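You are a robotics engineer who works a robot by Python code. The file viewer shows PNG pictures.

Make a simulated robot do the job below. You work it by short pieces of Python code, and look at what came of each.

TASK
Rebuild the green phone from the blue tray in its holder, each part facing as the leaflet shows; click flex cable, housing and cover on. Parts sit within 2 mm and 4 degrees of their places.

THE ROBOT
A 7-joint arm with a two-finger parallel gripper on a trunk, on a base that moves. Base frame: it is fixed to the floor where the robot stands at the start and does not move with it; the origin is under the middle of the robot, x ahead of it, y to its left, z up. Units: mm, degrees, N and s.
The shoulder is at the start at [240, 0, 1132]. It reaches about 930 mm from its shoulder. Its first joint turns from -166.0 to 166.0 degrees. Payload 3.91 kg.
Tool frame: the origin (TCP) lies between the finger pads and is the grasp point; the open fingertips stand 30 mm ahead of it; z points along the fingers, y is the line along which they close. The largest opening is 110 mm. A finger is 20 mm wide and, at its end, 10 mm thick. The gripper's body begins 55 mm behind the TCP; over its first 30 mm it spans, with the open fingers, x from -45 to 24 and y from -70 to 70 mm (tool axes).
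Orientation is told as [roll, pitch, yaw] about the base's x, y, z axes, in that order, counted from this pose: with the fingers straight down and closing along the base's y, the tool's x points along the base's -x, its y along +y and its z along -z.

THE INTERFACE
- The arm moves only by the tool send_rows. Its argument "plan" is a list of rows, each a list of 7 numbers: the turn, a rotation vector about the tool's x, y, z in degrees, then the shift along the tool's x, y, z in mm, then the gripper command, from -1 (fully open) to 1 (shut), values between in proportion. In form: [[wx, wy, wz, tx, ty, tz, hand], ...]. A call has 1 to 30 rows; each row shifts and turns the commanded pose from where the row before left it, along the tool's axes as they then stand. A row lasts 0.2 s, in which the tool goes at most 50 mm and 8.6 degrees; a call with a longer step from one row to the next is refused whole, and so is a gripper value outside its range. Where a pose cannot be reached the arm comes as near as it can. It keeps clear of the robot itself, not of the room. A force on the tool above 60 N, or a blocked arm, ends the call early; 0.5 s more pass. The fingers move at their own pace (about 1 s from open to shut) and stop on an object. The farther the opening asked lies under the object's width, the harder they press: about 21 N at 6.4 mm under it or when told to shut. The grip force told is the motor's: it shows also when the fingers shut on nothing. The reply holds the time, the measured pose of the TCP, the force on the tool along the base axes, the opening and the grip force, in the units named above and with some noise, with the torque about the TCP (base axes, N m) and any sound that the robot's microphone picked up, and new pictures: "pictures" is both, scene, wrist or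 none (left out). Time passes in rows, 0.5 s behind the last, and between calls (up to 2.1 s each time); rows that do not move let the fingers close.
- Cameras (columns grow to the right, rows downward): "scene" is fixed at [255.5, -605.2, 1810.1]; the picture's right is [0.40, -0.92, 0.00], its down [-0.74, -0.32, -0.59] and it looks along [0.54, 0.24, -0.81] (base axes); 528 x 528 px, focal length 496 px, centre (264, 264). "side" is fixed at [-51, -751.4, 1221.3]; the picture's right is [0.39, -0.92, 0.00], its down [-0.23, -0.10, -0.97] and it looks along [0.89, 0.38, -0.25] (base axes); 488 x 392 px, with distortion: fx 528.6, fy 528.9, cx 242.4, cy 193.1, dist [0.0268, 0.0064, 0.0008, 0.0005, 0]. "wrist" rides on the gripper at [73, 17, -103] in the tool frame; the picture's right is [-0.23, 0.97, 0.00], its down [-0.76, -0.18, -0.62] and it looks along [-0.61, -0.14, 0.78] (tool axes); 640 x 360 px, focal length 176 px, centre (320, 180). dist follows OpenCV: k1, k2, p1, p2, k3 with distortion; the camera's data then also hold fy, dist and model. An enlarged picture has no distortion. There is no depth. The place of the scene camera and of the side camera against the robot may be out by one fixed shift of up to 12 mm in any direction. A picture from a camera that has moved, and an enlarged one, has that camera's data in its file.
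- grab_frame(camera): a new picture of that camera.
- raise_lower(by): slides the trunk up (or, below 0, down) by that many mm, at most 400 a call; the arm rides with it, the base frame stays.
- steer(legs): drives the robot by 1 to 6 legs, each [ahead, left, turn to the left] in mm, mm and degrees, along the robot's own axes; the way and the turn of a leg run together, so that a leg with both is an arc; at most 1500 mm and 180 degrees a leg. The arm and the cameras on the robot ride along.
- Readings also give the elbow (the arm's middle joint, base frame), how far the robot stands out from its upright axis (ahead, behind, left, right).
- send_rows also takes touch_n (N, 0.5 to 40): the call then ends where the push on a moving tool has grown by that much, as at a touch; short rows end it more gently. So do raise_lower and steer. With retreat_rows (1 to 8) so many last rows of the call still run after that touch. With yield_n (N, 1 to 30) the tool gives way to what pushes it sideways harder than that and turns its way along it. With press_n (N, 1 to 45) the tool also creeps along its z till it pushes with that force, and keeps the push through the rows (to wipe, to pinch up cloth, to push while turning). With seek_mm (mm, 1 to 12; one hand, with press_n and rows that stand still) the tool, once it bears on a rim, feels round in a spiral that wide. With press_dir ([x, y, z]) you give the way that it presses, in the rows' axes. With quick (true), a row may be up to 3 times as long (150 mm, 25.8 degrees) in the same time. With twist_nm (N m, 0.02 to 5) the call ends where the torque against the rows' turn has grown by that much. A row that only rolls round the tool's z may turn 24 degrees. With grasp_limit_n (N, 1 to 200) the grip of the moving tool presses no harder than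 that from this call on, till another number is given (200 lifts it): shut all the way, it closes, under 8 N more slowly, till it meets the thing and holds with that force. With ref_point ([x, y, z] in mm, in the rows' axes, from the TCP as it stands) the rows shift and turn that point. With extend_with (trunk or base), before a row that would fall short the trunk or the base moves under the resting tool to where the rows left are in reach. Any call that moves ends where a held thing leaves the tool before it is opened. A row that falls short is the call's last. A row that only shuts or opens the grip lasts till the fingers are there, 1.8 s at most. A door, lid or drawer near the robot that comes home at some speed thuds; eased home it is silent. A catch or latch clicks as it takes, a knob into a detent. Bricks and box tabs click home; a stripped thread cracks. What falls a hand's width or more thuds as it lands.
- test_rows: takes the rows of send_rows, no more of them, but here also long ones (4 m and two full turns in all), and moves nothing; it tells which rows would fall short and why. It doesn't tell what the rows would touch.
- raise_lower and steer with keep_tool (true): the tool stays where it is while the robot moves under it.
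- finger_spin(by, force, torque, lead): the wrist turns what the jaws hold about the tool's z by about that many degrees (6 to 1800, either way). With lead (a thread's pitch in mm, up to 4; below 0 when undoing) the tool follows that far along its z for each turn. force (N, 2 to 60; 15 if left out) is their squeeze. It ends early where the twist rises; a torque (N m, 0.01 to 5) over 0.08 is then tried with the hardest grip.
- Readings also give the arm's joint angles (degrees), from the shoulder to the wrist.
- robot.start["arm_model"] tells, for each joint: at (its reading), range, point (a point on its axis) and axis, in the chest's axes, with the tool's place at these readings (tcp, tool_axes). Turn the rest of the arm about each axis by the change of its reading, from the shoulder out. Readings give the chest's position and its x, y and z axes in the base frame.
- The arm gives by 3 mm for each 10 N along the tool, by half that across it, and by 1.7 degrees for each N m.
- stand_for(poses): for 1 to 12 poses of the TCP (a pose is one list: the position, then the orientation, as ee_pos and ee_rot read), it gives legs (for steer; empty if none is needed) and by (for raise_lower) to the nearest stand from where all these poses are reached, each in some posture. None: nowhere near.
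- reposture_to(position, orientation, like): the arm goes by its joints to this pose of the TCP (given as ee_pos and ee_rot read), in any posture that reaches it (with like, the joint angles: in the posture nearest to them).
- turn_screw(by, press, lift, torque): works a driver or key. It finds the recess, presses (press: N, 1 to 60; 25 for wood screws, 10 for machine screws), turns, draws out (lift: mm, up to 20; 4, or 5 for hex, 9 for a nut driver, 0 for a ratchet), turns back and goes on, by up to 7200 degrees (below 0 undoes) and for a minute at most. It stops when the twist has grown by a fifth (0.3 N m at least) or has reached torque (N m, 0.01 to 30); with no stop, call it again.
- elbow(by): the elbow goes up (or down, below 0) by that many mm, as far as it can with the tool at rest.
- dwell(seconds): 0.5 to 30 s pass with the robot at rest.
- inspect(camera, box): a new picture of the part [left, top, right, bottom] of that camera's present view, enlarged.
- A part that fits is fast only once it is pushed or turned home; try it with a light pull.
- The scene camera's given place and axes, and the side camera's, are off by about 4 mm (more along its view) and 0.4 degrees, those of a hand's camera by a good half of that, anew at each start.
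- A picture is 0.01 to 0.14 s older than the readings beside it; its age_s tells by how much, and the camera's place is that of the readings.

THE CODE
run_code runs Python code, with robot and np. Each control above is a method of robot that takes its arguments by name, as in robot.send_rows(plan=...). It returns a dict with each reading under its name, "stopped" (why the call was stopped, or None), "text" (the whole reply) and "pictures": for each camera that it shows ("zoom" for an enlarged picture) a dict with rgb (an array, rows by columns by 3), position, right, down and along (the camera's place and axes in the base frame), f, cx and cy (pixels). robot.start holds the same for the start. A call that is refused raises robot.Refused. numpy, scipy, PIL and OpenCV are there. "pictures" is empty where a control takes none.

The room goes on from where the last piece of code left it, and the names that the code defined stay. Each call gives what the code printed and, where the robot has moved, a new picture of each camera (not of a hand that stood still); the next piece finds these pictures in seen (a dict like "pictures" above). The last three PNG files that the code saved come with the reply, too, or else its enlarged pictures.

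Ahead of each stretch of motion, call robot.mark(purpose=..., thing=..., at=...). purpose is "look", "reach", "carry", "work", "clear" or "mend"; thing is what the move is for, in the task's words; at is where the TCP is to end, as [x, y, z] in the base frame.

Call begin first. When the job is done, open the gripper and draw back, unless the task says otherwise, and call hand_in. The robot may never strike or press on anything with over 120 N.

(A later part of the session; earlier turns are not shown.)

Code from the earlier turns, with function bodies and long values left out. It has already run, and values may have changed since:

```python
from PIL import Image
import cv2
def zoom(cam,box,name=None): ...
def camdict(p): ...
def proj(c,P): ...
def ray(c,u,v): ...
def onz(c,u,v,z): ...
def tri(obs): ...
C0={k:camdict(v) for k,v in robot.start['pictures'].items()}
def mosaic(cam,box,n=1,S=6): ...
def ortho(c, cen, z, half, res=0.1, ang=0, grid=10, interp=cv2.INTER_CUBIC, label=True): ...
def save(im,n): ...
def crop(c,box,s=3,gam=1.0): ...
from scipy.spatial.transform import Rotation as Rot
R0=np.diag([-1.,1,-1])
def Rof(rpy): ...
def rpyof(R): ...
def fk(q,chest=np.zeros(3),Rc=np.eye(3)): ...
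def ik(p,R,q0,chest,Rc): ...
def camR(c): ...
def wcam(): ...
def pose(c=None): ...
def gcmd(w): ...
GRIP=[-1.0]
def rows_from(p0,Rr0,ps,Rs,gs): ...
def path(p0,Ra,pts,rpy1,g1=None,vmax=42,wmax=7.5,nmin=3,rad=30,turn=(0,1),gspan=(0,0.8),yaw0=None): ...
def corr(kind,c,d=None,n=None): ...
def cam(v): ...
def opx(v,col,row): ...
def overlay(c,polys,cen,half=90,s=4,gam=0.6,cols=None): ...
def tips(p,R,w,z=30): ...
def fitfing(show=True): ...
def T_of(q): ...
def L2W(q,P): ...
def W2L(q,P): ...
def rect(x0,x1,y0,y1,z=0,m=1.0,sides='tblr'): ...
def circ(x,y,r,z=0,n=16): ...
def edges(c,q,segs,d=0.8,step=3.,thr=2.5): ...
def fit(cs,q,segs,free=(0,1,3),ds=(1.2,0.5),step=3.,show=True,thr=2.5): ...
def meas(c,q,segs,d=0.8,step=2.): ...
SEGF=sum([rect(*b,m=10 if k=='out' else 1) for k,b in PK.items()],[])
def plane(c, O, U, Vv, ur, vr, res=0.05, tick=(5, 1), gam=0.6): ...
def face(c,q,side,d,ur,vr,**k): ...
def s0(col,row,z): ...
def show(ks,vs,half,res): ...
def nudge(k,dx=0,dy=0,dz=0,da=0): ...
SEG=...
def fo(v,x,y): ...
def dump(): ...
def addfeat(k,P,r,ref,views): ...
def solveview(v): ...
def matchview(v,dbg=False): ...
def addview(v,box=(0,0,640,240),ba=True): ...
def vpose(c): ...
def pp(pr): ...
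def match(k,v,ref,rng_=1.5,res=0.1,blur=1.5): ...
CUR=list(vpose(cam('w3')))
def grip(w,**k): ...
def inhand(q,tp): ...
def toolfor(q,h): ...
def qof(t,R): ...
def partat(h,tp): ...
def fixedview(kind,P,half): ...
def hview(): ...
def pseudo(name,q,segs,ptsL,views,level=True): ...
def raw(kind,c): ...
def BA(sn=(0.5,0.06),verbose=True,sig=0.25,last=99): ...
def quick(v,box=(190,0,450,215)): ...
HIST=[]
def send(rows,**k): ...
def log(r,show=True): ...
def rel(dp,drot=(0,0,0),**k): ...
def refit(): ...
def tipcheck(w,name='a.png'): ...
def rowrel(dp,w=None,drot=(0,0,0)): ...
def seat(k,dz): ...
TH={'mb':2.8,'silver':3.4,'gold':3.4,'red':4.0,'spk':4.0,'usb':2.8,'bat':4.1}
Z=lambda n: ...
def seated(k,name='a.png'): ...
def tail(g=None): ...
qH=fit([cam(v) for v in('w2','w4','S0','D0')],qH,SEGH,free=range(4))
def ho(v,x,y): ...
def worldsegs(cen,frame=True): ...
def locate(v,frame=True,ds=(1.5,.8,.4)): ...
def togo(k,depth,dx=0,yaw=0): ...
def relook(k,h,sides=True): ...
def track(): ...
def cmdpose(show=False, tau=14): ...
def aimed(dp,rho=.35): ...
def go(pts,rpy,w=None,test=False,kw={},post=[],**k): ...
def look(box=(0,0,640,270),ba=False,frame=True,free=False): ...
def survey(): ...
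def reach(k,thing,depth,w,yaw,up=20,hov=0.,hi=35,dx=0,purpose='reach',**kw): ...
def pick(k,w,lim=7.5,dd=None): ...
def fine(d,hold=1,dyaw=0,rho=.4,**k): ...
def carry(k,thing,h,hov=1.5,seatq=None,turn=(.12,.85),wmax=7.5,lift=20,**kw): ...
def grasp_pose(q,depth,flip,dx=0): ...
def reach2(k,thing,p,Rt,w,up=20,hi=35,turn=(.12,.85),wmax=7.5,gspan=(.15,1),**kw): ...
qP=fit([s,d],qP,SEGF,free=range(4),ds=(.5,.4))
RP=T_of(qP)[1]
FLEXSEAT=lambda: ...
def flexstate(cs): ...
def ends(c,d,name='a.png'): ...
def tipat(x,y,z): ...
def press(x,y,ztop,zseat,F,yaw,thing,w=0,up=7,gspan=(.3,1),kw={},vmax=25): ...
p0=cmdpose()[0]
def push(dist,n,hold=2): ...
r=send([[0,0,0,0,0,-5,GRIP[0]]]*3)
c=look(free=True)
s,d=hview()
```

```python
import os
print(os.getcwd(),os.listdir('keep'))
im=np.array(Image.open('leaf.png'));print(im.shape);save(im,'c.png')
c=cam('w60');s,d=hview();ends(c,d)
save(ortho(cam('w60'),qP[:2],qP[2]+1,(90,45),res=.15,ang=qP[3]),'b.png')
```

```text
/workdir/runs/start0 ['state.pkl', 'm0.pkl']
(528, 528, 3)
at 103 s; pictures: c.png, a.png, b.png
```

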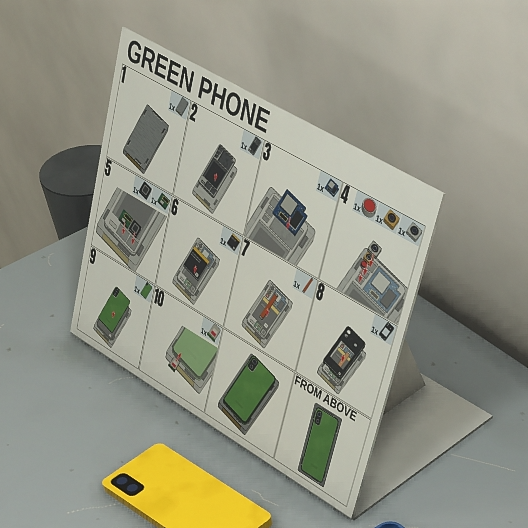

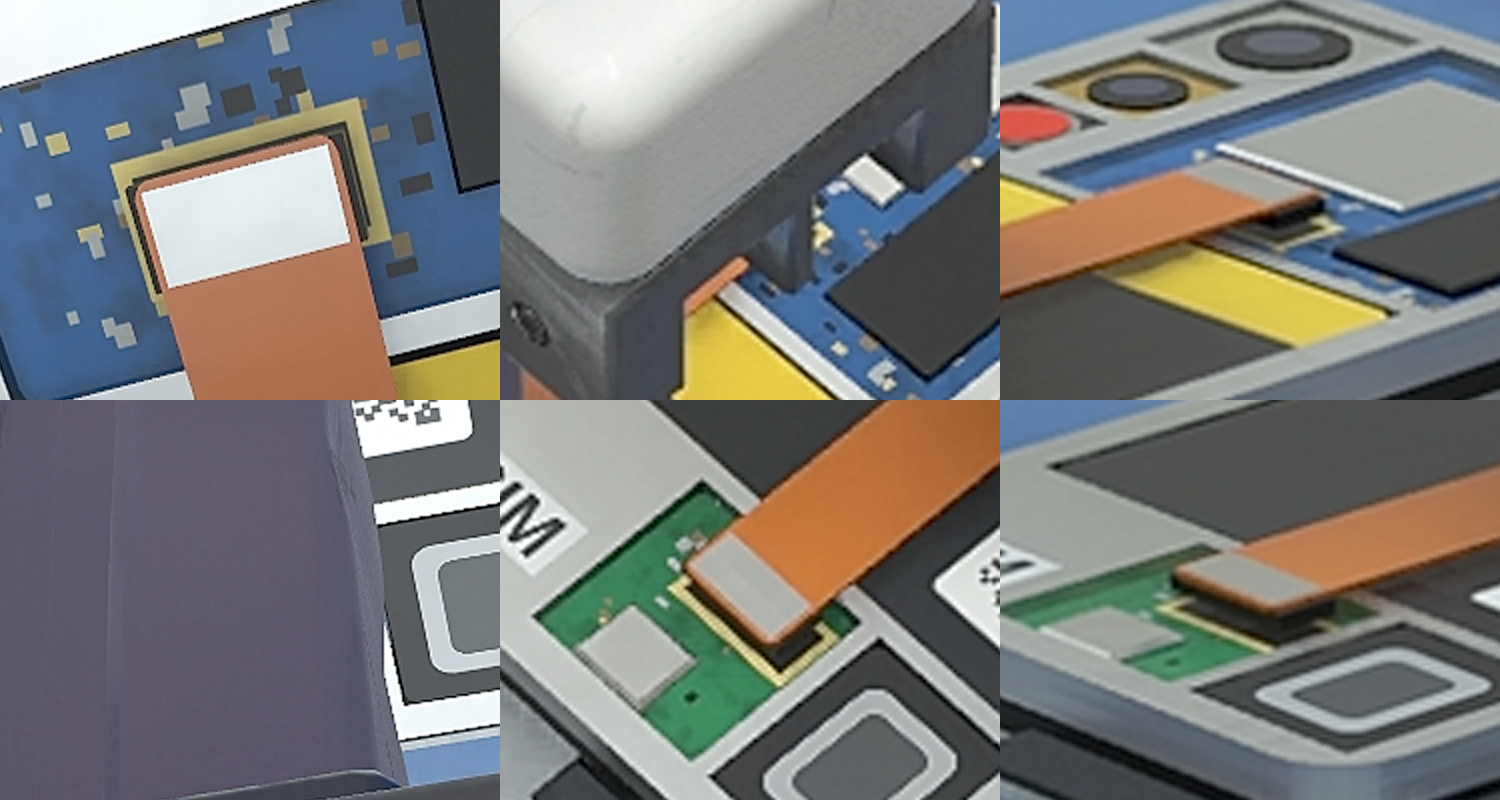

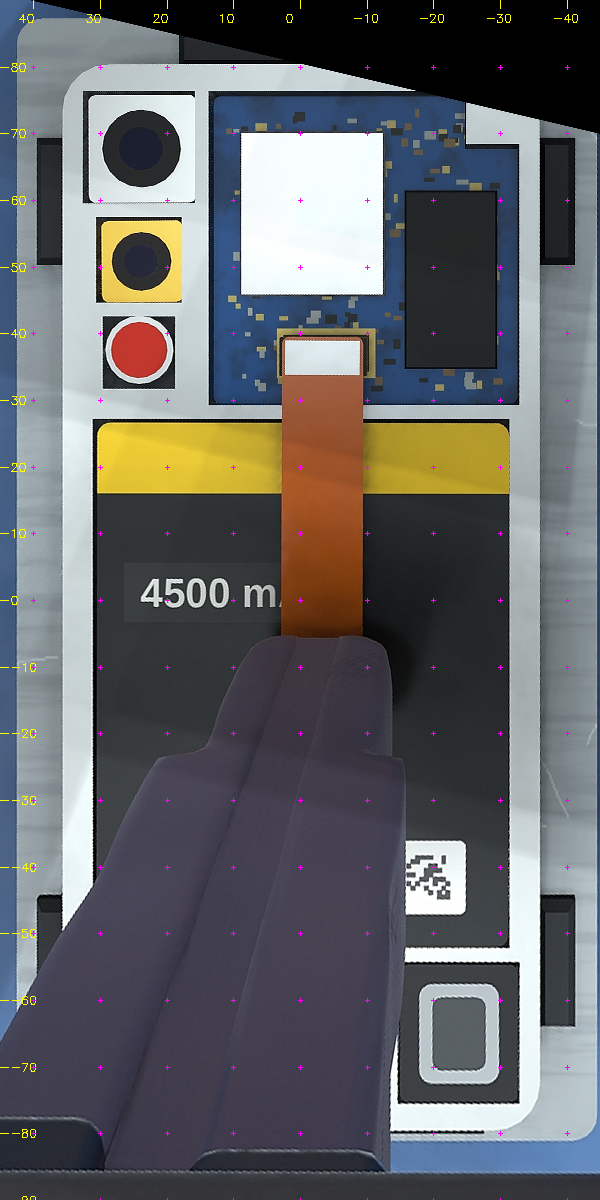

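```python
for h in HIST[-24:]:
    if h[0]=='true':
        p,R=vpose(cam(h[1]));print(h[1],'tip',W2L(qP,p+R@[0,0,30]).round(2),np.round(rpyof(R),2))
    else:
        r=h[2];print('  rows',len(h[1]),h[3],{k:r[k] for k in r if k not in('text','joints','chest','elbow') and not isinstance(r[k],dict) and 'chest' not in k and 'joint' not in k and 'out' not in k})
print([h for h in HIST if h[0]=='rows'][-2][2]['text'])
```

```text
rows 4 {} {'stopped': None, 'time': 83.6, 'ee_pos': [806.7, -346.2, 905.0], 'ee_rot': [-0.1, 0.0, 157.6], 'ft_force': [0.2, -2.3, 1.8], 'wrist_torque': [0.05, -0.01, 0.01], 'opening': 61.4, 'gripper_force': 12.1, 'trunk travel left (down, up)': [-642.0, 41.0], 'robot x, y, heading': [144.4, -163.1, -0.0]}
w49 tip [-13.25  -0.02   0.23] [  0.1    0.03 157.59]
  rows 1 {} {'stopped': None, 'time': 84.4, 'ee_pos': [806.5, -345.9, 904.9], 'ee_rot': [-0.1, 0.0, 157.6], 'ft_force': [-1.3, 0.6, 3.2], 'mean force': [-0.06, -0.69, 2.64], 'wrist_torque': [-0.03, -0.02, -0.01], 'opening': 65.5, 'gripper_force': 0.0, 'trunk travel left (down, up)': [-642.0, 41.0], 'robot x, y, heading': [144.4, -163.1, -0.0]}
w50 tip [-13.5    0.21   0.22] [  0.09   0.04 157.6 ]
  rows 12 {'grasp_limit_n': 200} {'stopped': None, 'time': 86.9, 'ee_pos': [793.7, -512.5, 888.4], 'ee_rot': [0.0, -4.6, 156.3], 'ft_force': [-0.1, -0.2, -0.3], 'wrist_torque': [-0.04, 0.02, 0.01], 'opening': 18.9, 'gripper_force': 0.1, 'trunk travel left (down, up)': [-642.0, 41.0], 'robot x, y, heading': [144.4, -163.1, -0.0]}
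w51 tip [  36.66 -158.68  -16.61] [  0.13  -4.55 156.31]
  rows 1 {'grasp_limit_n': 6} {'stopped': None, 'time': 88.1, 'ee_pos': [793.7, -512.5, 888.5], 'ee_rot': [0.0, -4.6, 156.3], 'ft_force': [0.4, 0.3, -0.1], 'mean force': [-0.1, -0.17, -0.15], 'wrist_torque': [-0.02, 0.01, 0.0], 'opening': 11.9, 'gripper_force': 4.0, 'trunk travel left (down, up)': [-642.0, 41.0], 'robot x, y, heading': [144.4, -163.1, -0.0]}
w52 tip [  36.43 -158.28  -16.88] [  0.07  -4.57 156.26]
  rows 12 {} {'stopped': None, 'time': 90.6, 'ee_pos': [806.6, -349.0, 907.5], 'ee_rot': [0.2, 0.0, 157.3], 'ft_force': [-0.6, 0.4, 0.1], 'wrist_torque': [0.02, -0.02, 0.0], 'opening': 11.9, 'gripper_force': 4.7, 'trunk travel left (down, up)': [-642.0, 41.0], 'robot x, y, heading': [144.4, -163.1, -0.0]}
w53 tip [-11.77  -4.23   2.29] [  0.24  -0.05 157.38]
  rows 4 {} {'stopped': None, 'time': 91.5, 'ee_pos': [806.8, -349.8, 905.3], 'ee_rot': [0.2, 0.0, 157.3], 'ft_force': [0.8, 0.2, 0.1], 'wrist_torque': [0.01, 0.02, 0.01], 'opening': 11.9, 'gripper_force': 4.1, 'trunk travel left (down, up)': [-642.0, 41.0], 'robot x, y, heading': [144.4, -163.1, -0.0]}
w54 tip [-11.67  -4.24   0.3 ] [  0.23  -0.04 157.39]
  rows 1 {} {'stopped': None, 'time': 92.3, 'ee_pos': [806.1, -349.8, 904.0], 'ee_rot': [0.2, 0.0, 157.3], 'ft_force': [-0.4, -0.2, -0.2], 'mean force': [-0.06, 0.24, -0.21], 'wrist_torque': [0.0, -0.03, -0.02], 'opening': 15.6, 'gripper_force': 0.0, 'trunk travel left (down, up)': [-642.0, 41.0], 'robot x, y, heading': [144.4, -163.1, -0.0]}
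w55 tip [-12.43  -3.56   0.31] [  0.24   0.03 157.35]
  rows 14 {'grasp_limit_n': 200} {'stopped': None, 'time': 95.2, 'ee_pos': [850.1, -368.6, 904.4], 'ee_rot': [0.1, 0.2, 157.5], 'ft_force': [1.4, 1.1, 10.0], 'mean force': [1.26, 0.9, 10.76], 'wrist_torque': [0.08, 0.04, -0.05], 'opening': 0.1, 'gripper_force': 17.0, 'trunk travel left (down, up)': [-642.0, 41.0], 'robot x, y, heading': [144.4, -163.1, -0.0]}
w56 tip [35.01 -3.59  0.37] [  0.15   0.15 157.38]
  rows 15 {} {'stopped': None, 'time': 98.3, 'ee_pos': [762.5, -331.9, 905.4], 'ee_rot': [0.1, 0.3, 157.5], 'ft_force': [-1.1, 1.0, 14.8], 'mean force': [0.15, 0.91, 13.69], 'wrist_torque': [0.01, -0.03, -0.01], 'opening': 0.1, 'gripper_force': 16.0, 'trunk travel left (down, up)': [-642.0, 41.0], 'robot x, y, heading': [144.4, -163.1, -0.0]}
w57 tip [-58.58  -3.62   0.35] [  0.23   0.29 157.36]
  rows 7 {} {'stopped': None, 'time': 100.2, 'ee_pos': [805.9, -349.9, 908.7], 'ee_rot': [0.0, 0.0, 157.3], 'ft_force': [0.8, 0.3, -0.4], 'wrist_torque': [-0.03, -0.01, 0.01], 'opening': 0.1, 'gripper_force': 16.0, 'trunk travel left (down, up)': [-637.0, 46.0], 'robot x, y, heading': [144.4, -163.1, -0.0]}
w58 tip [-12.14  -4.32   4.1 ] [  0.24  -0.01 157.34]
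  rows 9 {} {'stopped': None, 'time': 102.0, 'ee_pos': [805.9, -350.6, 904.7], 'ee_rot': [0.1, 0.1, 157.3], 'ft_force': [-2.9, 0.2, 14.9], 'mean force': [-2.41, 0.04, 15.64], 'wrist_torque': [0.01, 0.07, 0.01], 'opening': 0.1, 'gripper_force': 17.3, 'trunk travel left (down, up)': [-637.0, 46.0], 'robot x, y, heading': [144.4, -163.1, -0.0]}
w59 tip [-12.55  -3.78   0.35] [  0.32   0.09 157.35]
  rows 3 {} {'stopped': None, 'time': 103.1, 'ee_pos': [805.8, -349.4, 912.2], 'ee_rot': [0.1, 0.1, 157.3], 'ft_force': [-0.1, 0.8, -0.6], 'wrist_torque': [0.0, 0.01, 0.0], 'opening': 0.1, 'gripper_force': 16.8, 'trunk travel left (down, up)': [-637.0, 46.0], 'robot x, y, heading': [144.4, -163.1, -0.0]}
w60 tip [-12.5   -3.99   7.78] [  0.24   0.04 157.38]
time: 102.0
ee_pos: [805.9, -350.6, 904.7]
ee_rot: [0.1, 0.1, 157.3]
ft_force: [-2.9, 0.2, 14.9]
mean force: [-2.41, 0.04, 15.64]
wrist_torque: [0.01, 0.07, 0.01]
opening: 0.1
gripper_force: 17.3
joint angles: [-31.6, 92.5, 93.6, 110.9, 88.9, 85.5, -56.5]
elbow: [704.8, -4.6, 1132.4]
joints allow a turn about the tool's z of: [220.0, -110.0]
trunk travel left (down, up): [-637.0, 46.0]
robot x, y, heading: [144.4, -163.1, -0.0]
stands out: [753.0, 340.0, 340.0, 340.0]
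chest position: [279.4, -160.5, 1121.5]
chest axes: [[1.0, 0.0, 0.0013], [0.0, 1.0, -0.0003], [-0.0013, 0.0003, 1.0]]
at 103 s; pictures: none, as the robot has not moved
```

```python
def fv(kind,P,half,n=6):
    u,v=proj(corr(kind,C0[kind]),P)
    return corr(kind,mosaic(kind,[int(u-half[0]),int(v-half[1]),int(u-half[0])+2*half[0],int(v-half[1])+2*half[1]],n=n))
dU=fv('side',qH[:3]+[0,0,10],(56,32),8);sU=fv('scene',qH[:3]+[0,0,8],(44,44),8)
qs=fit([sU,dU],qP,SEGF,free=range(4),ds=(.6,.4));print((qs-qP).round(2))
print([(a.round(1).tolist(),b.round(1).tolist()) for a,b,_ in SEG['flex']])
save(np.vstack([face(dU,qs,'r',-9.4,ur,(-5,7),res=.03,tick=(5,1)) for ur in((15,55),(-75,-35))]),'a.png')
save(np.hstack([overlay(dU,[],L2W(qP,[X,-3.7,0]),45,8,.7) for X in (37,-61)]),'b.png')
```

```text
fit [ 818.4  -350.27  874.56  -22.59    0.      0.  ] n 581 inl 549 med 0.042
[ 0.07 -0.09  0.01 -0.    0.    0.  ]
[([-45.0, 6.0, 0.0], [45.0, 6.0, 0.0]), ([-45.0, -6.0, 0.0], [45.0, -6.0, 0.0]), ([45.9, -4.8, 0.0], [45.9, 4.8, 0.0]), ([-45.9, -4.8, 0.0], [-45.9, 4.8, 0.0])]
at 103 s; pictures: a.png, b.png
```

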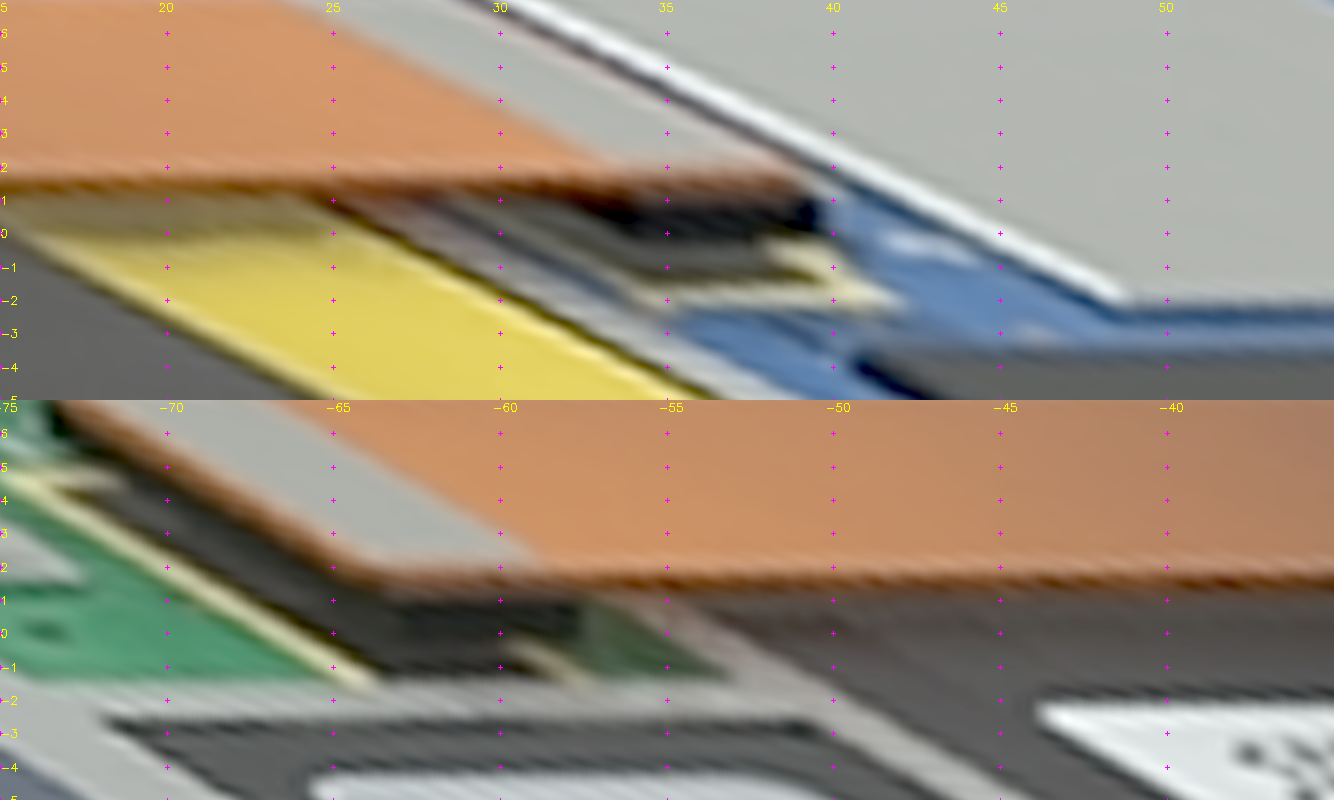

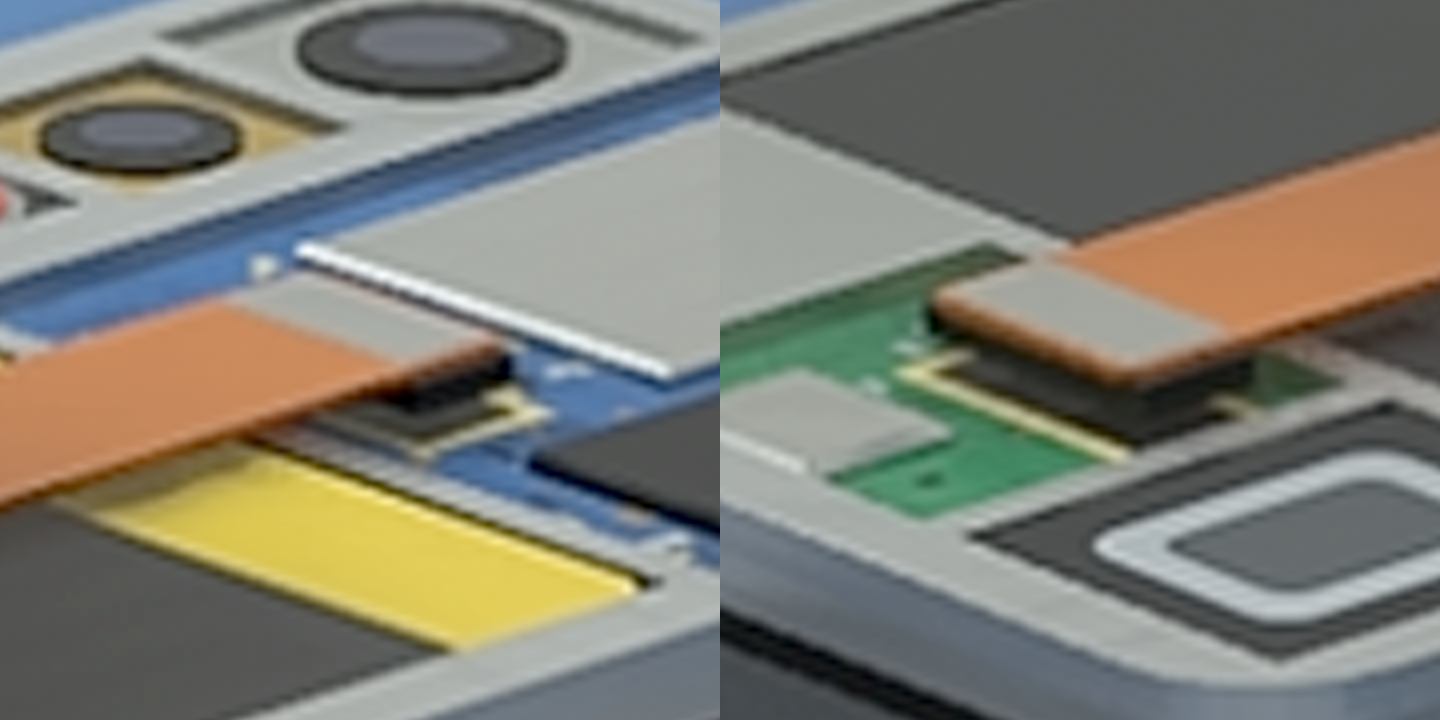

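```python
robot.mark(purpose='work',thing='flex cable',at=tipat(-12.4,-3.9,.5).round(1).tolist())
g=GRIP[0]
r=send([[0,0,0,0,0,dz,g] for dz in (3,3,2,2,2,2,2,2,1.5)]+Z(2));print(r['text'])
c=look();p,R=CUR;print('tip',W2L(qP,p+R@[0,0,30]).round(2))
d=fv('side',qH[:3]+[0,0,10],(56,32),3);s=fv('scene',qH[:3]+[0,0,8],(44,44),2)
qs=fit([s,d],qP,SEGF,free=range(4),ds=(.6,.4));print((qs-qP).round(2))
save(np.vstack([face(d,qs,'r',-9.4,ur,(-5,7),res=.03,tick=(5,1)) for ur in((15,55),(-32,8),(-75,-35))]),'a.png')
dP,sP=d,s
```

```text
t 105.4 stop None | cam [ 806.29 -348.73  905.32] [  0.16   0.34 157.34] | F [0.4, 0.9, 24.1] T [0.05, 0.05, 0.03] open 0.1 16.1 [-31.5, 92.6, 93.8, 111.0, 89.0, 85.3, -56.7] {'mean force': [-1.06, 1.33, 23.94]}
time: 105.4
ee_pos: [804.9, -349.6, 905.1]
ee_rot: [0.1, 0.2, 157.3]
ft_force: [0.4, 0.9, 24.1]
mean force: [-1.06, 1.33, 23.94]
wrist_torque: [0.05, 0.05, 0.03]
opening: 0.1
gripper_force: 16.1
joint angles: [-31.5, 92.6, 93.8, 111.0, 89.0, 85.3, -56.7]
elbow: [705.2, -3.8, 1135.6]
joints allow a turn about the tool's z of: [220.0, -110.0]
trunk travel left (down, up): [-637.0, 46.0]
robot x, y, heading: [144.4, -163.1, -0.0]
stands out: [753.0, 340.0, 340.0, 340.0]
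chest position: [278.4, -160.9, 1122.4]
chest axes: [[1.0, 0.0, 0.0018], [0.0, 1.0, -0.0006], [-0.0018, 0.0006, 1.0]]
  w61 edges 570 inl 532 med 0.041 noise [-1.04  0.04 -0.59 -0.02  0.05  0.07]
  true [ 805.1  -348.79  904.76    0.2     0.3   157.41]
tip [-12.6   -3.9    0.21]
 fit [ 818.43 -350.38  874.43  -22.58    0.      0.  ] n 570 inl 541 med 0.049
[ 0.09 -0.2  -0.12  0.    0.    0.  ]
at 105 s; pictures: scene, wrist, side, w.png, a.png
```

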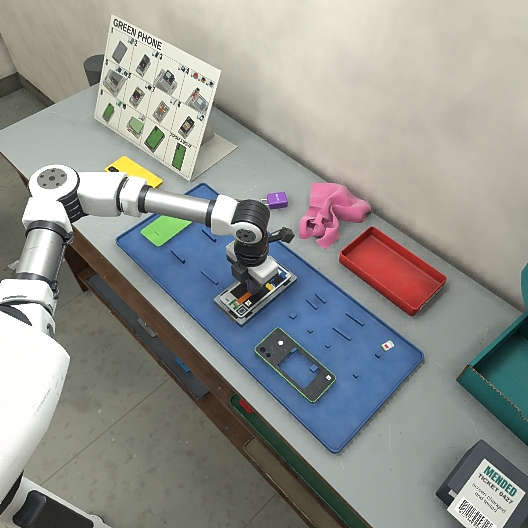

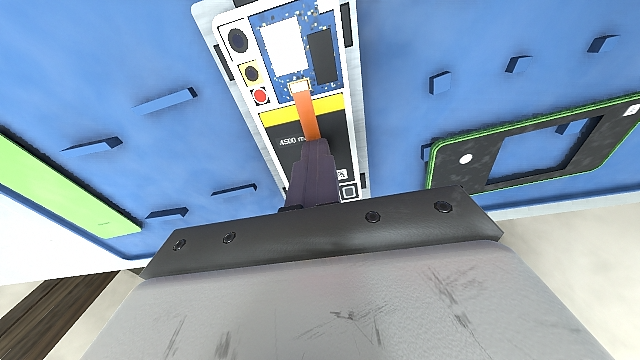

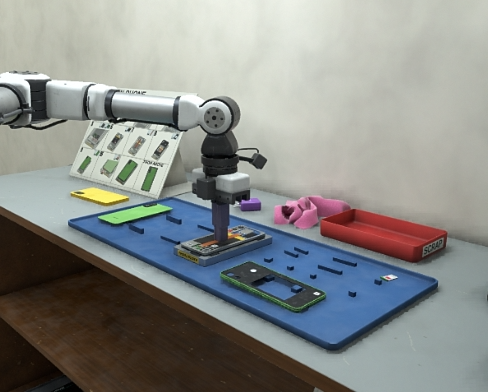

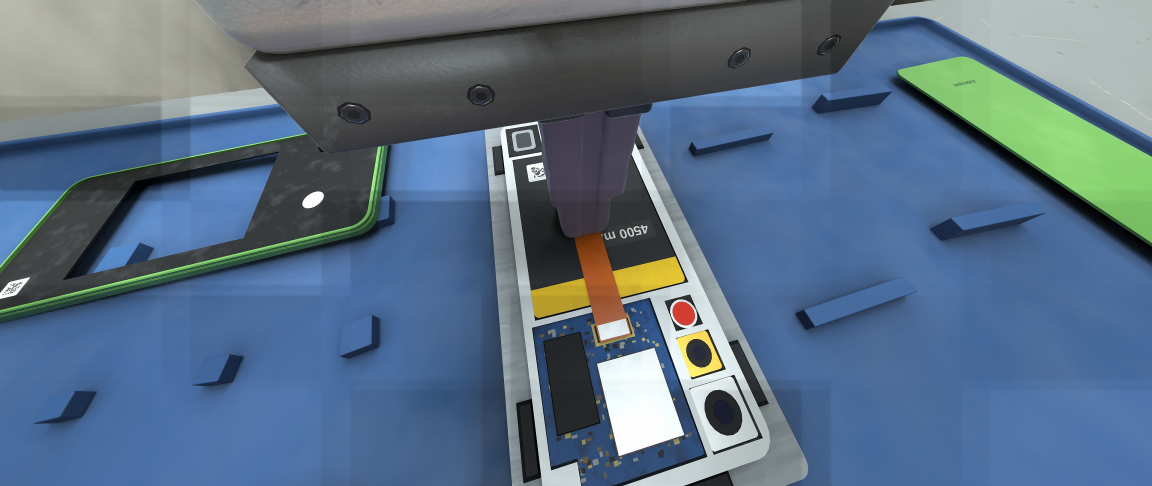

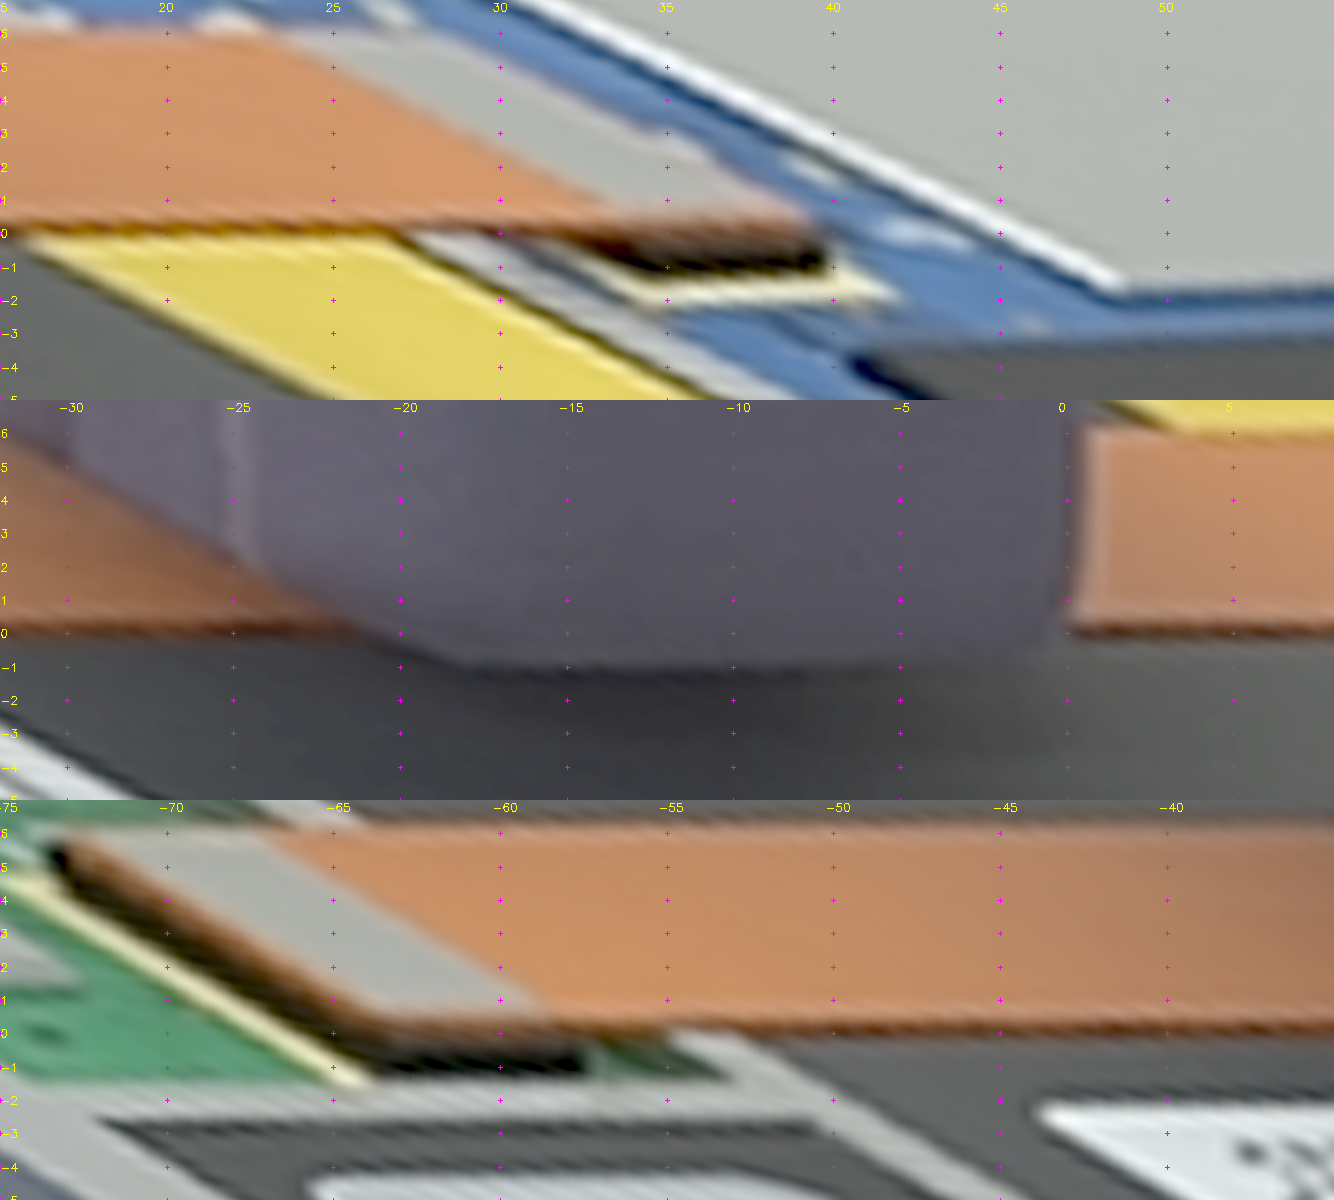

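```python
for nm,cs,qq in(('up',[cam('w60'),sU,dU],qP+[.07,-.09,0,0,0,0]),('pressed',[cam('w61'),sP,dP],qs)):
    for k in('mb','usb','bat'):
        try:
            q=fit(cs,seat(k,TH[k]-4.2),SEG[k],free=range(6),ds=(1.0,.6,.4),step=2,show=True);print(nm,k,(W2L(qq,q[:3])-W2L(qP,seat(k,TH[k]-4.2)[:3])).round(2),(q[3:]-qq[3:]).round(2))
        except Exception as e:print(k,e)
save(np.vstack([np.hstack([overlay(x,[],L2W(qP,[52,-8,0]),130,3,.7)[190:590] for x in (dU,dP)]),np.hstack([overlay(x,[],L2W(qP,[-62,-8,0]),130,3,.7)[190:590] for x in (dU,dP)])]),'a.png')
save(np.hstack([ortho(cam(v),L2W(qP,[52,-8,0])[:2],qP[2]-1.4,(30,28),res=.1,ang=qP[3]) for v in('w59','w60','w61')]),'b.png')
```

```text
fit [ 864.24 -378.81  872.68  -22.36    0.49   -0.07] n 164 inl 131 med 0.046
up mb [ 0.53  0.75 -0.47] [ 0.23  0.49 -0.07]
 fit [ 757.23 -326.13  873.15  -22.97   -0.47   -0.01] n 88 inl 76 med 0.041
up usb [-0.01  0.29 -0.01] [-0.38 -0.47 -0.01]
 fit [ 806.   -345.39  874.69  -22.61    0.27   -0.  ] n 251 inl 195 med 0.03
up bat [-0.33 -0.26  0.24] [-0.03  0.27 -0.  ]
 fit [ 863.1  -378.43  872.86  -22.33    1.45    0.81] n 147 inl 101 med 0.076
pressed mb [-0.73  0.75 -0.17] [0.26 1.45 0.81]
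 fit [ 756.84 -326.42  873.92  -23.08    0.92    1.72] n 100 inl 70 med 0.078
pressed usb [-0.32 -0.03  0.89] [-0.5   0.92  1.72]
 fit [ 806.05 -345.44  874.51  -22.56    0.3     0.03] n 249 inl 200 med 0.025
pressed bat [-0.33 -0.2   0.18] [0.02 0.3  0.03]
at 105 s; pictures: a.png, b.png
```

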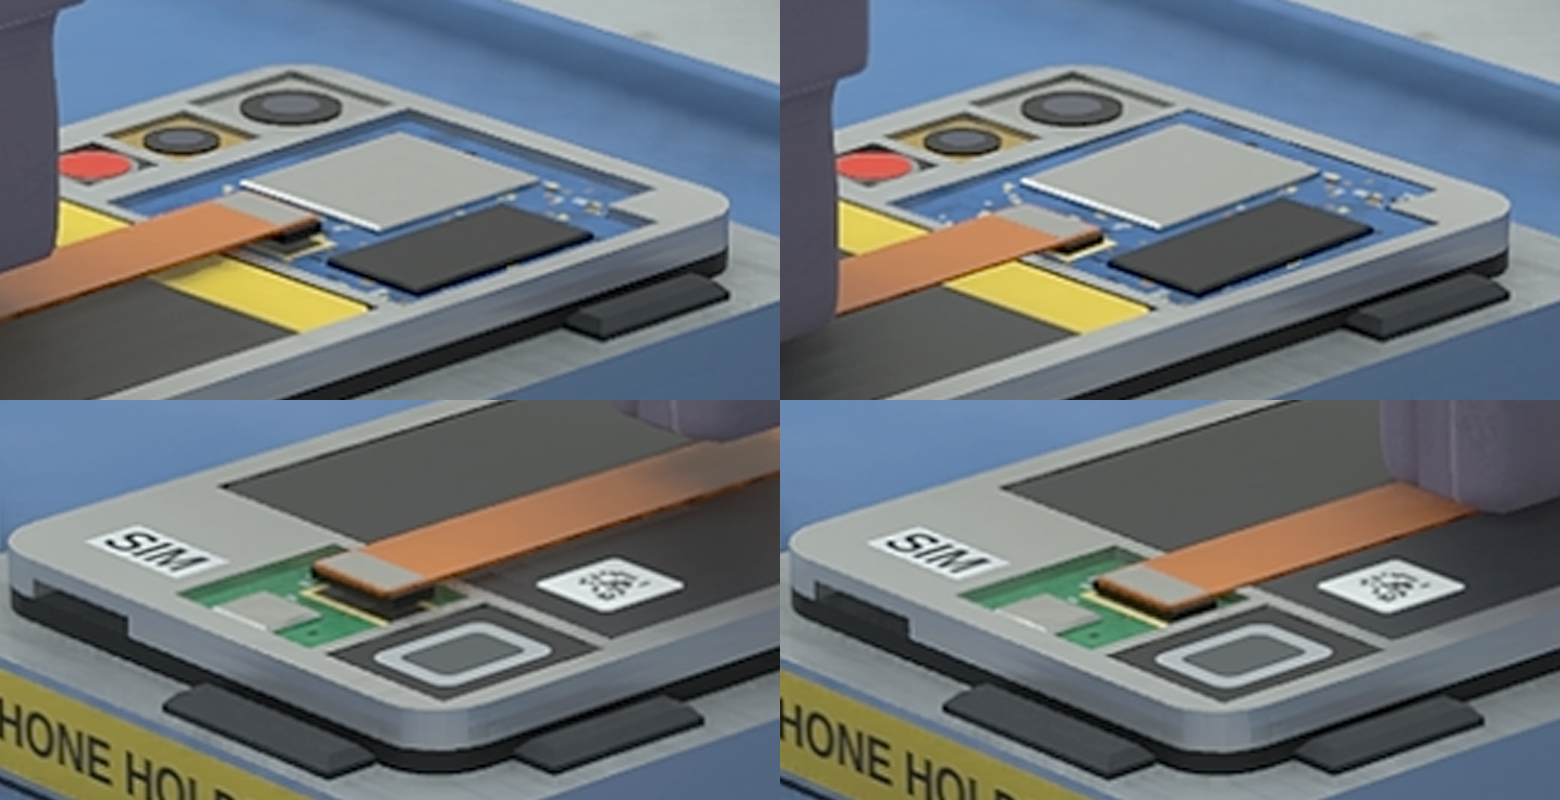

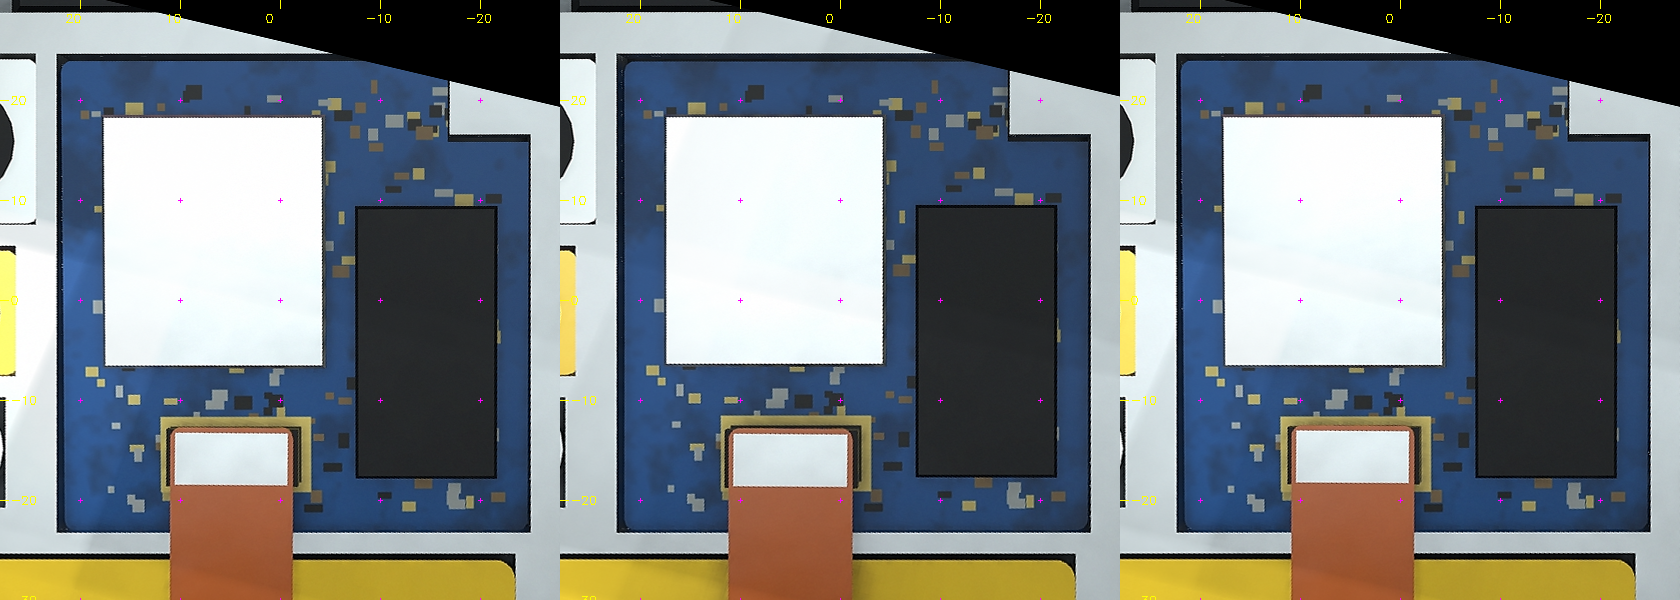

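```python
def patch(c,P,h):
    u,v=proj(c,P);return cv2.getRectSubPix(cv2.cvtColor(c['rgb'],cv2.COLOR_RGB2GRAY).astype(np.float32),(2*h,2*h),(float(u-.5),float(v-.5)))
def shift(c0,c1,P,h=8,m=8):
    a=patch(c0,P,h);b=patch(c1,P,h+m);k=6
    a=cv2.resize(a,None,fx=k,fy=k,interpolation=cv2.INTER_CUBIC);b=cv2.resize(b,None,fx=k,fy=k,interpolation=cv2.INTER_CUBIC)
    r=cv2.matchTemplate(b,a,cv2.TM_CCOEFF_NORMED);_,mx,_,l=cv2.minMaxLoc(r);return np.array(l)/k-m,mx
def d3(pairs,Pl):
    P=L2W(qP,Pl);A=[];B=[];sc=[]
    for c0,c1,h in pairs:
        s_,mx=shift(c0,c1,P,h);J=np.array([proj(c1,P+RP[:,i])-proj(c1,P) for i in range(3)]).T;A.append(J);B.append(s_);sc.append(round(mx,2))
    x=np.linalg.lstsq(np.vstack(A),np.concatenate(B),rcond=None)[0];return x.round(2),sc
prs=[(dU,dP,7),(cam('w60'),cam('w61'),14)]
for nm,Pl in dict(sh_nr=[45.8,-12.3,-1.4],sh_nl=[45.8,9.5,-1.4],sh_fr=[70.4,-12.3,-1.4],sh_fl=[70.4,9.5,-1.4],ch_nr=[34.5,-29.7,-1.4],ch_nl=[34.5,-15.7,-1.4],ch_fr=[61.4,-29.7,-1.4],ch_fl=[61.4,-15.7,-1.4],sock=[40.5,-11,-1.6],gold=[51,24.5,-.5],red=[37,24.5,-.2],fr=[68,-24.5,0],usb1=[-75,-6,-1.4],usb2=[-69,3,-1.4],usb3=[-69,-6,-1.4],us=[-64.5,3.5,-1.6],spk=[-60,-19,-.2],qr=[-41,-19,-.1]).items():
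    print(nm,Pl,d3(prs,Pl),(shift(dU,dP,L2W(qP,Pl),7)[0]).round(2))
print(proj(dU,L2W(qP,[50,0,1]))-proj(dU,L2W(qP,[50,0,0])))
save(np.hstack([ortho(cam(v),L2W(qP,[52,-8,0])[:2],qP[2]-1.4,(30,28),res=.15,ang=qP[3]) for v in('w55','w56','w57','w58')]),'b.png')
save(np.vstack([overlay(x,[],L2W(qP,[50,-8,0]),100,7,.7)[450:950] for x in (dU,dP)]),'a.png')
```

```text
sh_nr [45.8, -12.3, -1.4] (array([-0.1 ,  0.03,  0.26]), [1.0, 0.99]) [ 0.   -0.67]
sh_nl [45.8, 9.5, -1.4] (array([-0.11,  0.04,  0.26]), [0.76, 1.0]) [-0.17 -0.67]
sh_fr [70.4, -12.3, -1.4] (array([-0.1 ,  0.02,  1.01]), [0.97, 0.99]) [ 0.33 -2.83]
sh_fl [70.4, 9.5, -1.4] (array([-0.07,  0.06,  0.79]), [0.93, 0.99]) [ 1.67 -2.  ]
ch_nr [34.5, -29.7, -1.4] (array([-0.1 , -0.  , -0.07]), [1.0, 0.99]) [0.33 0.33]
ch_nl [34.5, -15.7, -1.4] (array([-0.1 ,  0.02, -0.08]), [0.97, 0.98]) [0.   0.33]
ch_fr [61.4, -29.7, -1.4] (array([-0.03, -0.07,  0.29]), [0.86, 0.98]) [ 4.17 -1.  ]
ch_fl [61.4, -15.7, -1.4] (array([-0.09,  0.03,  0.83]), [0.98, 0.99]) [ 0.33 -2.33]
sock [40.5, -11, -1.6] (array([-0.06, -0.03,  0.09]), [0.78, 0.99]) [1.17 0.  ]
gold [51, 24.5, -0.5] (array([-0.57, -0.72,  0.2 ]), [0.99, 0.32]) [0.33 0.33]
red [37, 24.5, -0.2] (array([-0.27, -0.6 , -0.03]), [0.97, 0.24]) [0.17 0.5 ]
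fr [68, -24.5, 0] (array([ 0.06, -0.  , -0.16]), [0.48, 0.97]) [1.5  0.33]
usb1 [-75, -6, -1.4] (array([ 0.98,  0.22, -0.86]), [0.99, 0.54]) [0.67 0.67]
usb2 [-69, 3, -1.4] (array([ 0.02,  0.41, -0.07]), [0.99, 0.37]) [0.5  0.83]
usb3 [-69, -6, -1.4] (array([-0.96, -0.23,  0.51]), [0.95, 0.46]) [-0.17  0.67]
us [-64.5, 3.5, -1.6] (array([ 0.68,  1.02, -0.63]), [0.79, 0.43]) [0.   0.83]
spk [-60, -19, -0.2] (array([ 0.05, -0.04, -0.11]), [0.99, 0.99]) [0.5 0.5]
qr [-41, -19, -0.1] (array([ 0.01, -0.05, -0.12]), [0.99, 0.97]) [0.33 0.5 ]
[ 0.01214358 -2.86739565]
at 105 s; pictures: b.png, a.png
```

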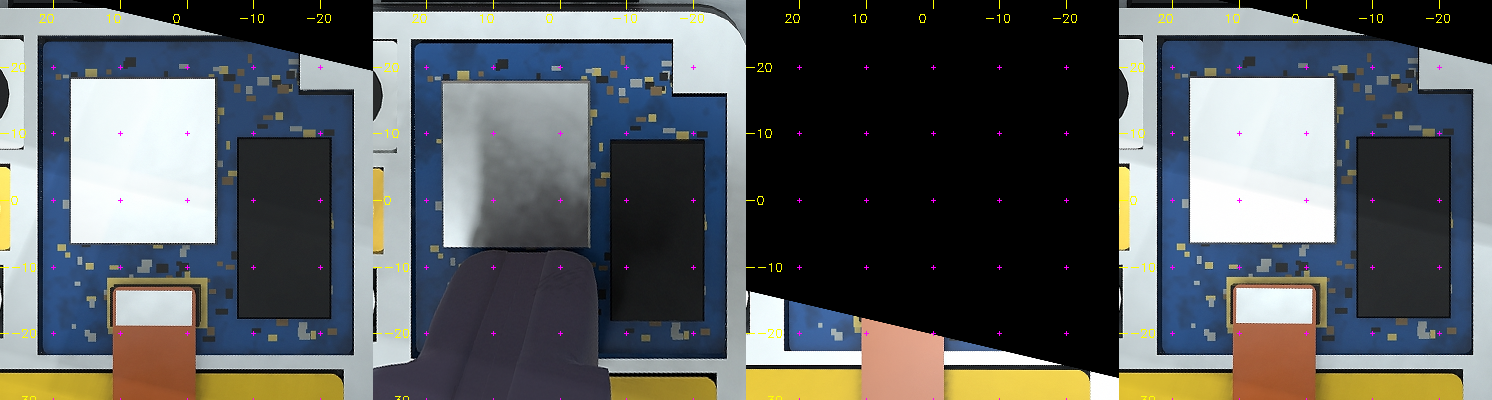

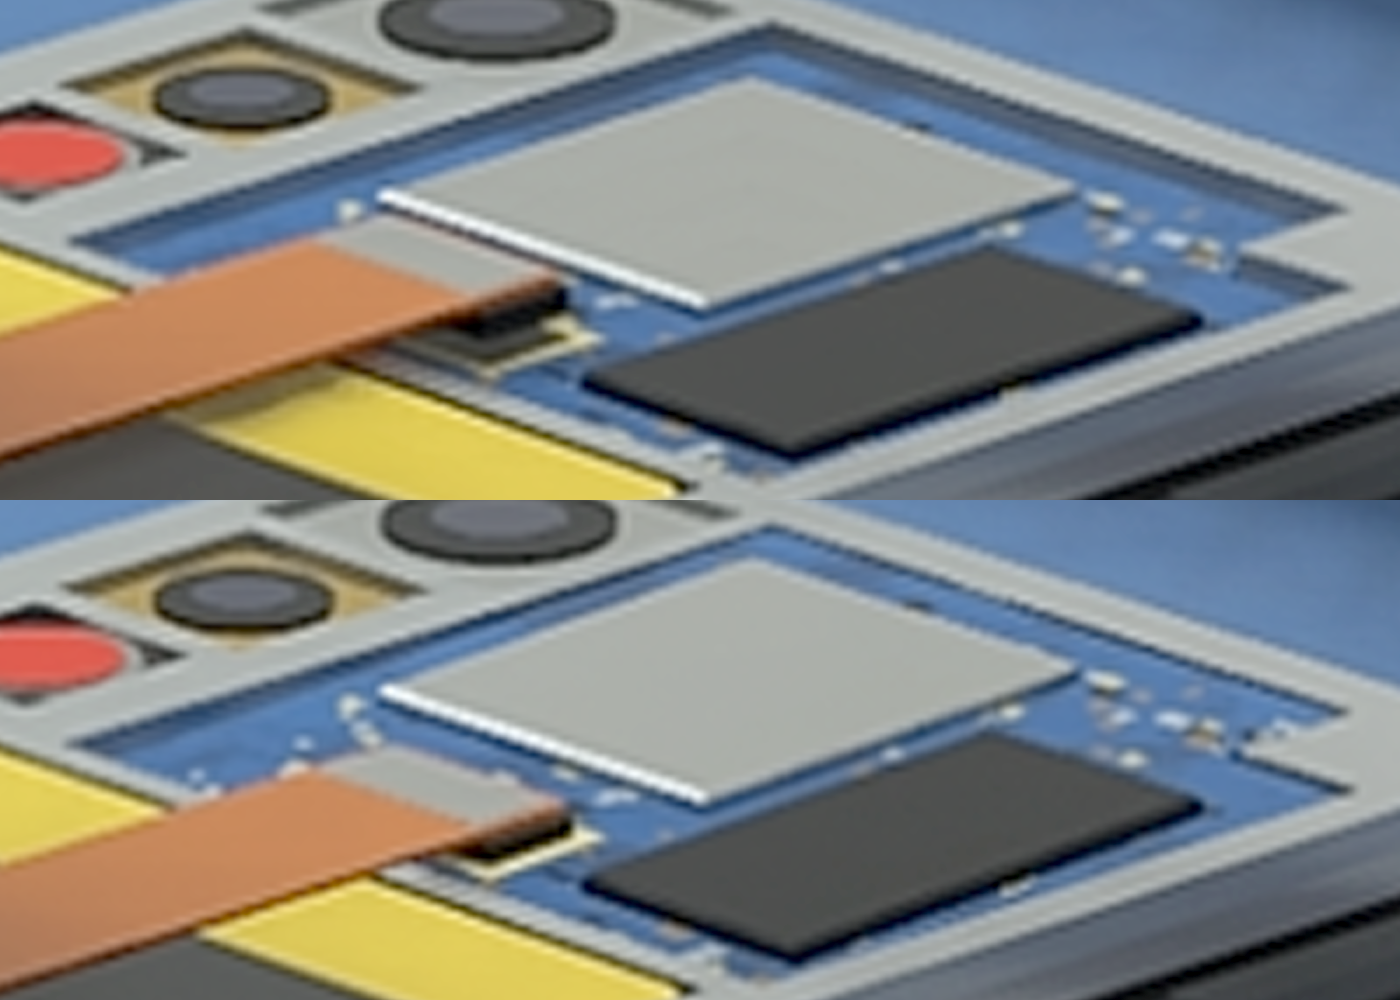

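```python
qq=np.r_[L2W(qP,[27,-3.7,2.5]),qP[3],0,2.15];t_,R_=T_of(qq);Rt=R_@Rot.from_euler('z',90,degrees=True).as_matrix()@R0
p=t_-Rt[:,2]*30;w=68;g=gcmd(w)
tp=[np.array([W2L(qP,x) for x in T]) for T in tips(p,Rt,w)];print([T.mean(0).round(2) for T in tp],np.round(rpyof(Rt),2))
lo=min(tp,key=lambda T:T[:,2].mean());assert lo[:,0].mean()>60
p0=cmdpose(3)[0];print(W2L(qP,p0-[0,0,30]).round(2))
robot.mark(purpose='work',thing='flex cable',at=(p-[0,0,2.8]).round(1).tolist())
# straight up until the push is off, then turn and open on the way over
pre=[[0,0,0,0,0,-6,GRIP[0]]]*3
pc,Rc=cmdpose();pc=pc-Rc[:,2]*18
rows=pre+path(pc,Rc,[np.r_[pc[:2],p[2]+9],p+[0,0,9],p],rpyof(Rt),g,vmax=25,rad=4,turn=(.04,.9),gspan=(.1,.7),wmax=8.2)
dn=Rt.T@[0,0,-1]
rows+=[[0,0,0,*map(float,dn*dz),g] for dz in(2,2,2,2.5,2.5,2.5,2.5,1.8)]+[[0,0,0,0,0,0,g]]*2
print(len(rows),robot.test_rows(plan=rows[:30])['text'][:200]);print(np.round(rows,1))
```

```text
[array([-11.97,  -3.7 ,   3.96]), array([65.97, -3.7 ,  1.04])] [ 2.15  0.   67.42]
w54 [-0.28 -0.62 -0.1   0.03  0.02 -0.17]
w58 [-0.28 -0.46  0.15 -0.19  0.09 -0.07]
w60 [-0.52 -0.01 -0.37 -0.21  0.05 -0.03]
[-12.05  -3.67 -11.35]
29 every row is in reach
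[[ 0.   0.   0.   0.   0.  -6.   1. ]
 [ 0.   0.   0.   0.   0.  -6.   1. ]
 [ 0.   0.   0.   0.   0.  -6.   1. ]
 [-0.  -0.   0.2  0.   0.  -0.5  1. ]
 [-0.1 -0.   3.2  0.   0.  -1.4 -0.2]
 [-0.2 -0.   6.8  0.8 -0.  -2.1 -0.2]
 [-0.2 -0.   7.7  3.1 -0.6 -0.8 -0.2]
 [-0.2 -0.1  7.7  4.1 -1.3 -0.  -0.2]
 [-0.2 -0.1  7.7  4.1 -2.  -0.  -0.2]
 [-0.2 -0.1  7.7  3.8 -2.5 -0.  -0.2]
 [-0.2 -0.1  7.7  3.5 -3.  -0.1 -0.2]
 [-0.2 -0.2  7.7  3.  -3.4 -0.1 -0.2]
 [-0.2 -0.2  7.7  2.5 -3.8 -0.1 -0.2]
 [-0.2 -0.2  7.7  2.  -4.1 -0.1 -0.2]
 [-0.2 -0.2  7.7  1.2 -3.7  1.4 -0.2]
 [-0.2 -0.2  6.9  0.1 -0.7  3.2 -0.2]
 [-0.1 -0.1  3.4 -0.  -0.1  2.4 -0.2]
 [-0.  -0.   0.3 -0.  -0.1  1.4 -0.2]
 [ 0.   0.   0.   0.  -0.   0.5 -0.2]
 [ 0.   0.   0.  -0.  -0.1  2.  -0.2]
 [ 0.   0.   0.  -0.  -0.1  2.  -0.2]
 [ 0.   0.   0.  -0.  -0.1  2.  -0.2]
 [ 0.   0.   0.  -0.  -0.1  2.5 -0.2]
 [ 0.   0.   0.  -0.  -0.1  2.5 -0.2]
 [ 0.   0.   0.  -0.  -0.1  2.5 -0.2]
 [ 0.   0.   0.  -0.  -0.1  2.5 -0.2]
 [ 0.   0.   0.  -0.  -0.1  1.8 -0.2]
 [ 0.   0.   0.   0.   0.   0.  -0.2]
 [ 0.   0.   0.   0.   0.   0.  -0.2]]
at 105 s; pictures: scene, wrist, side
```

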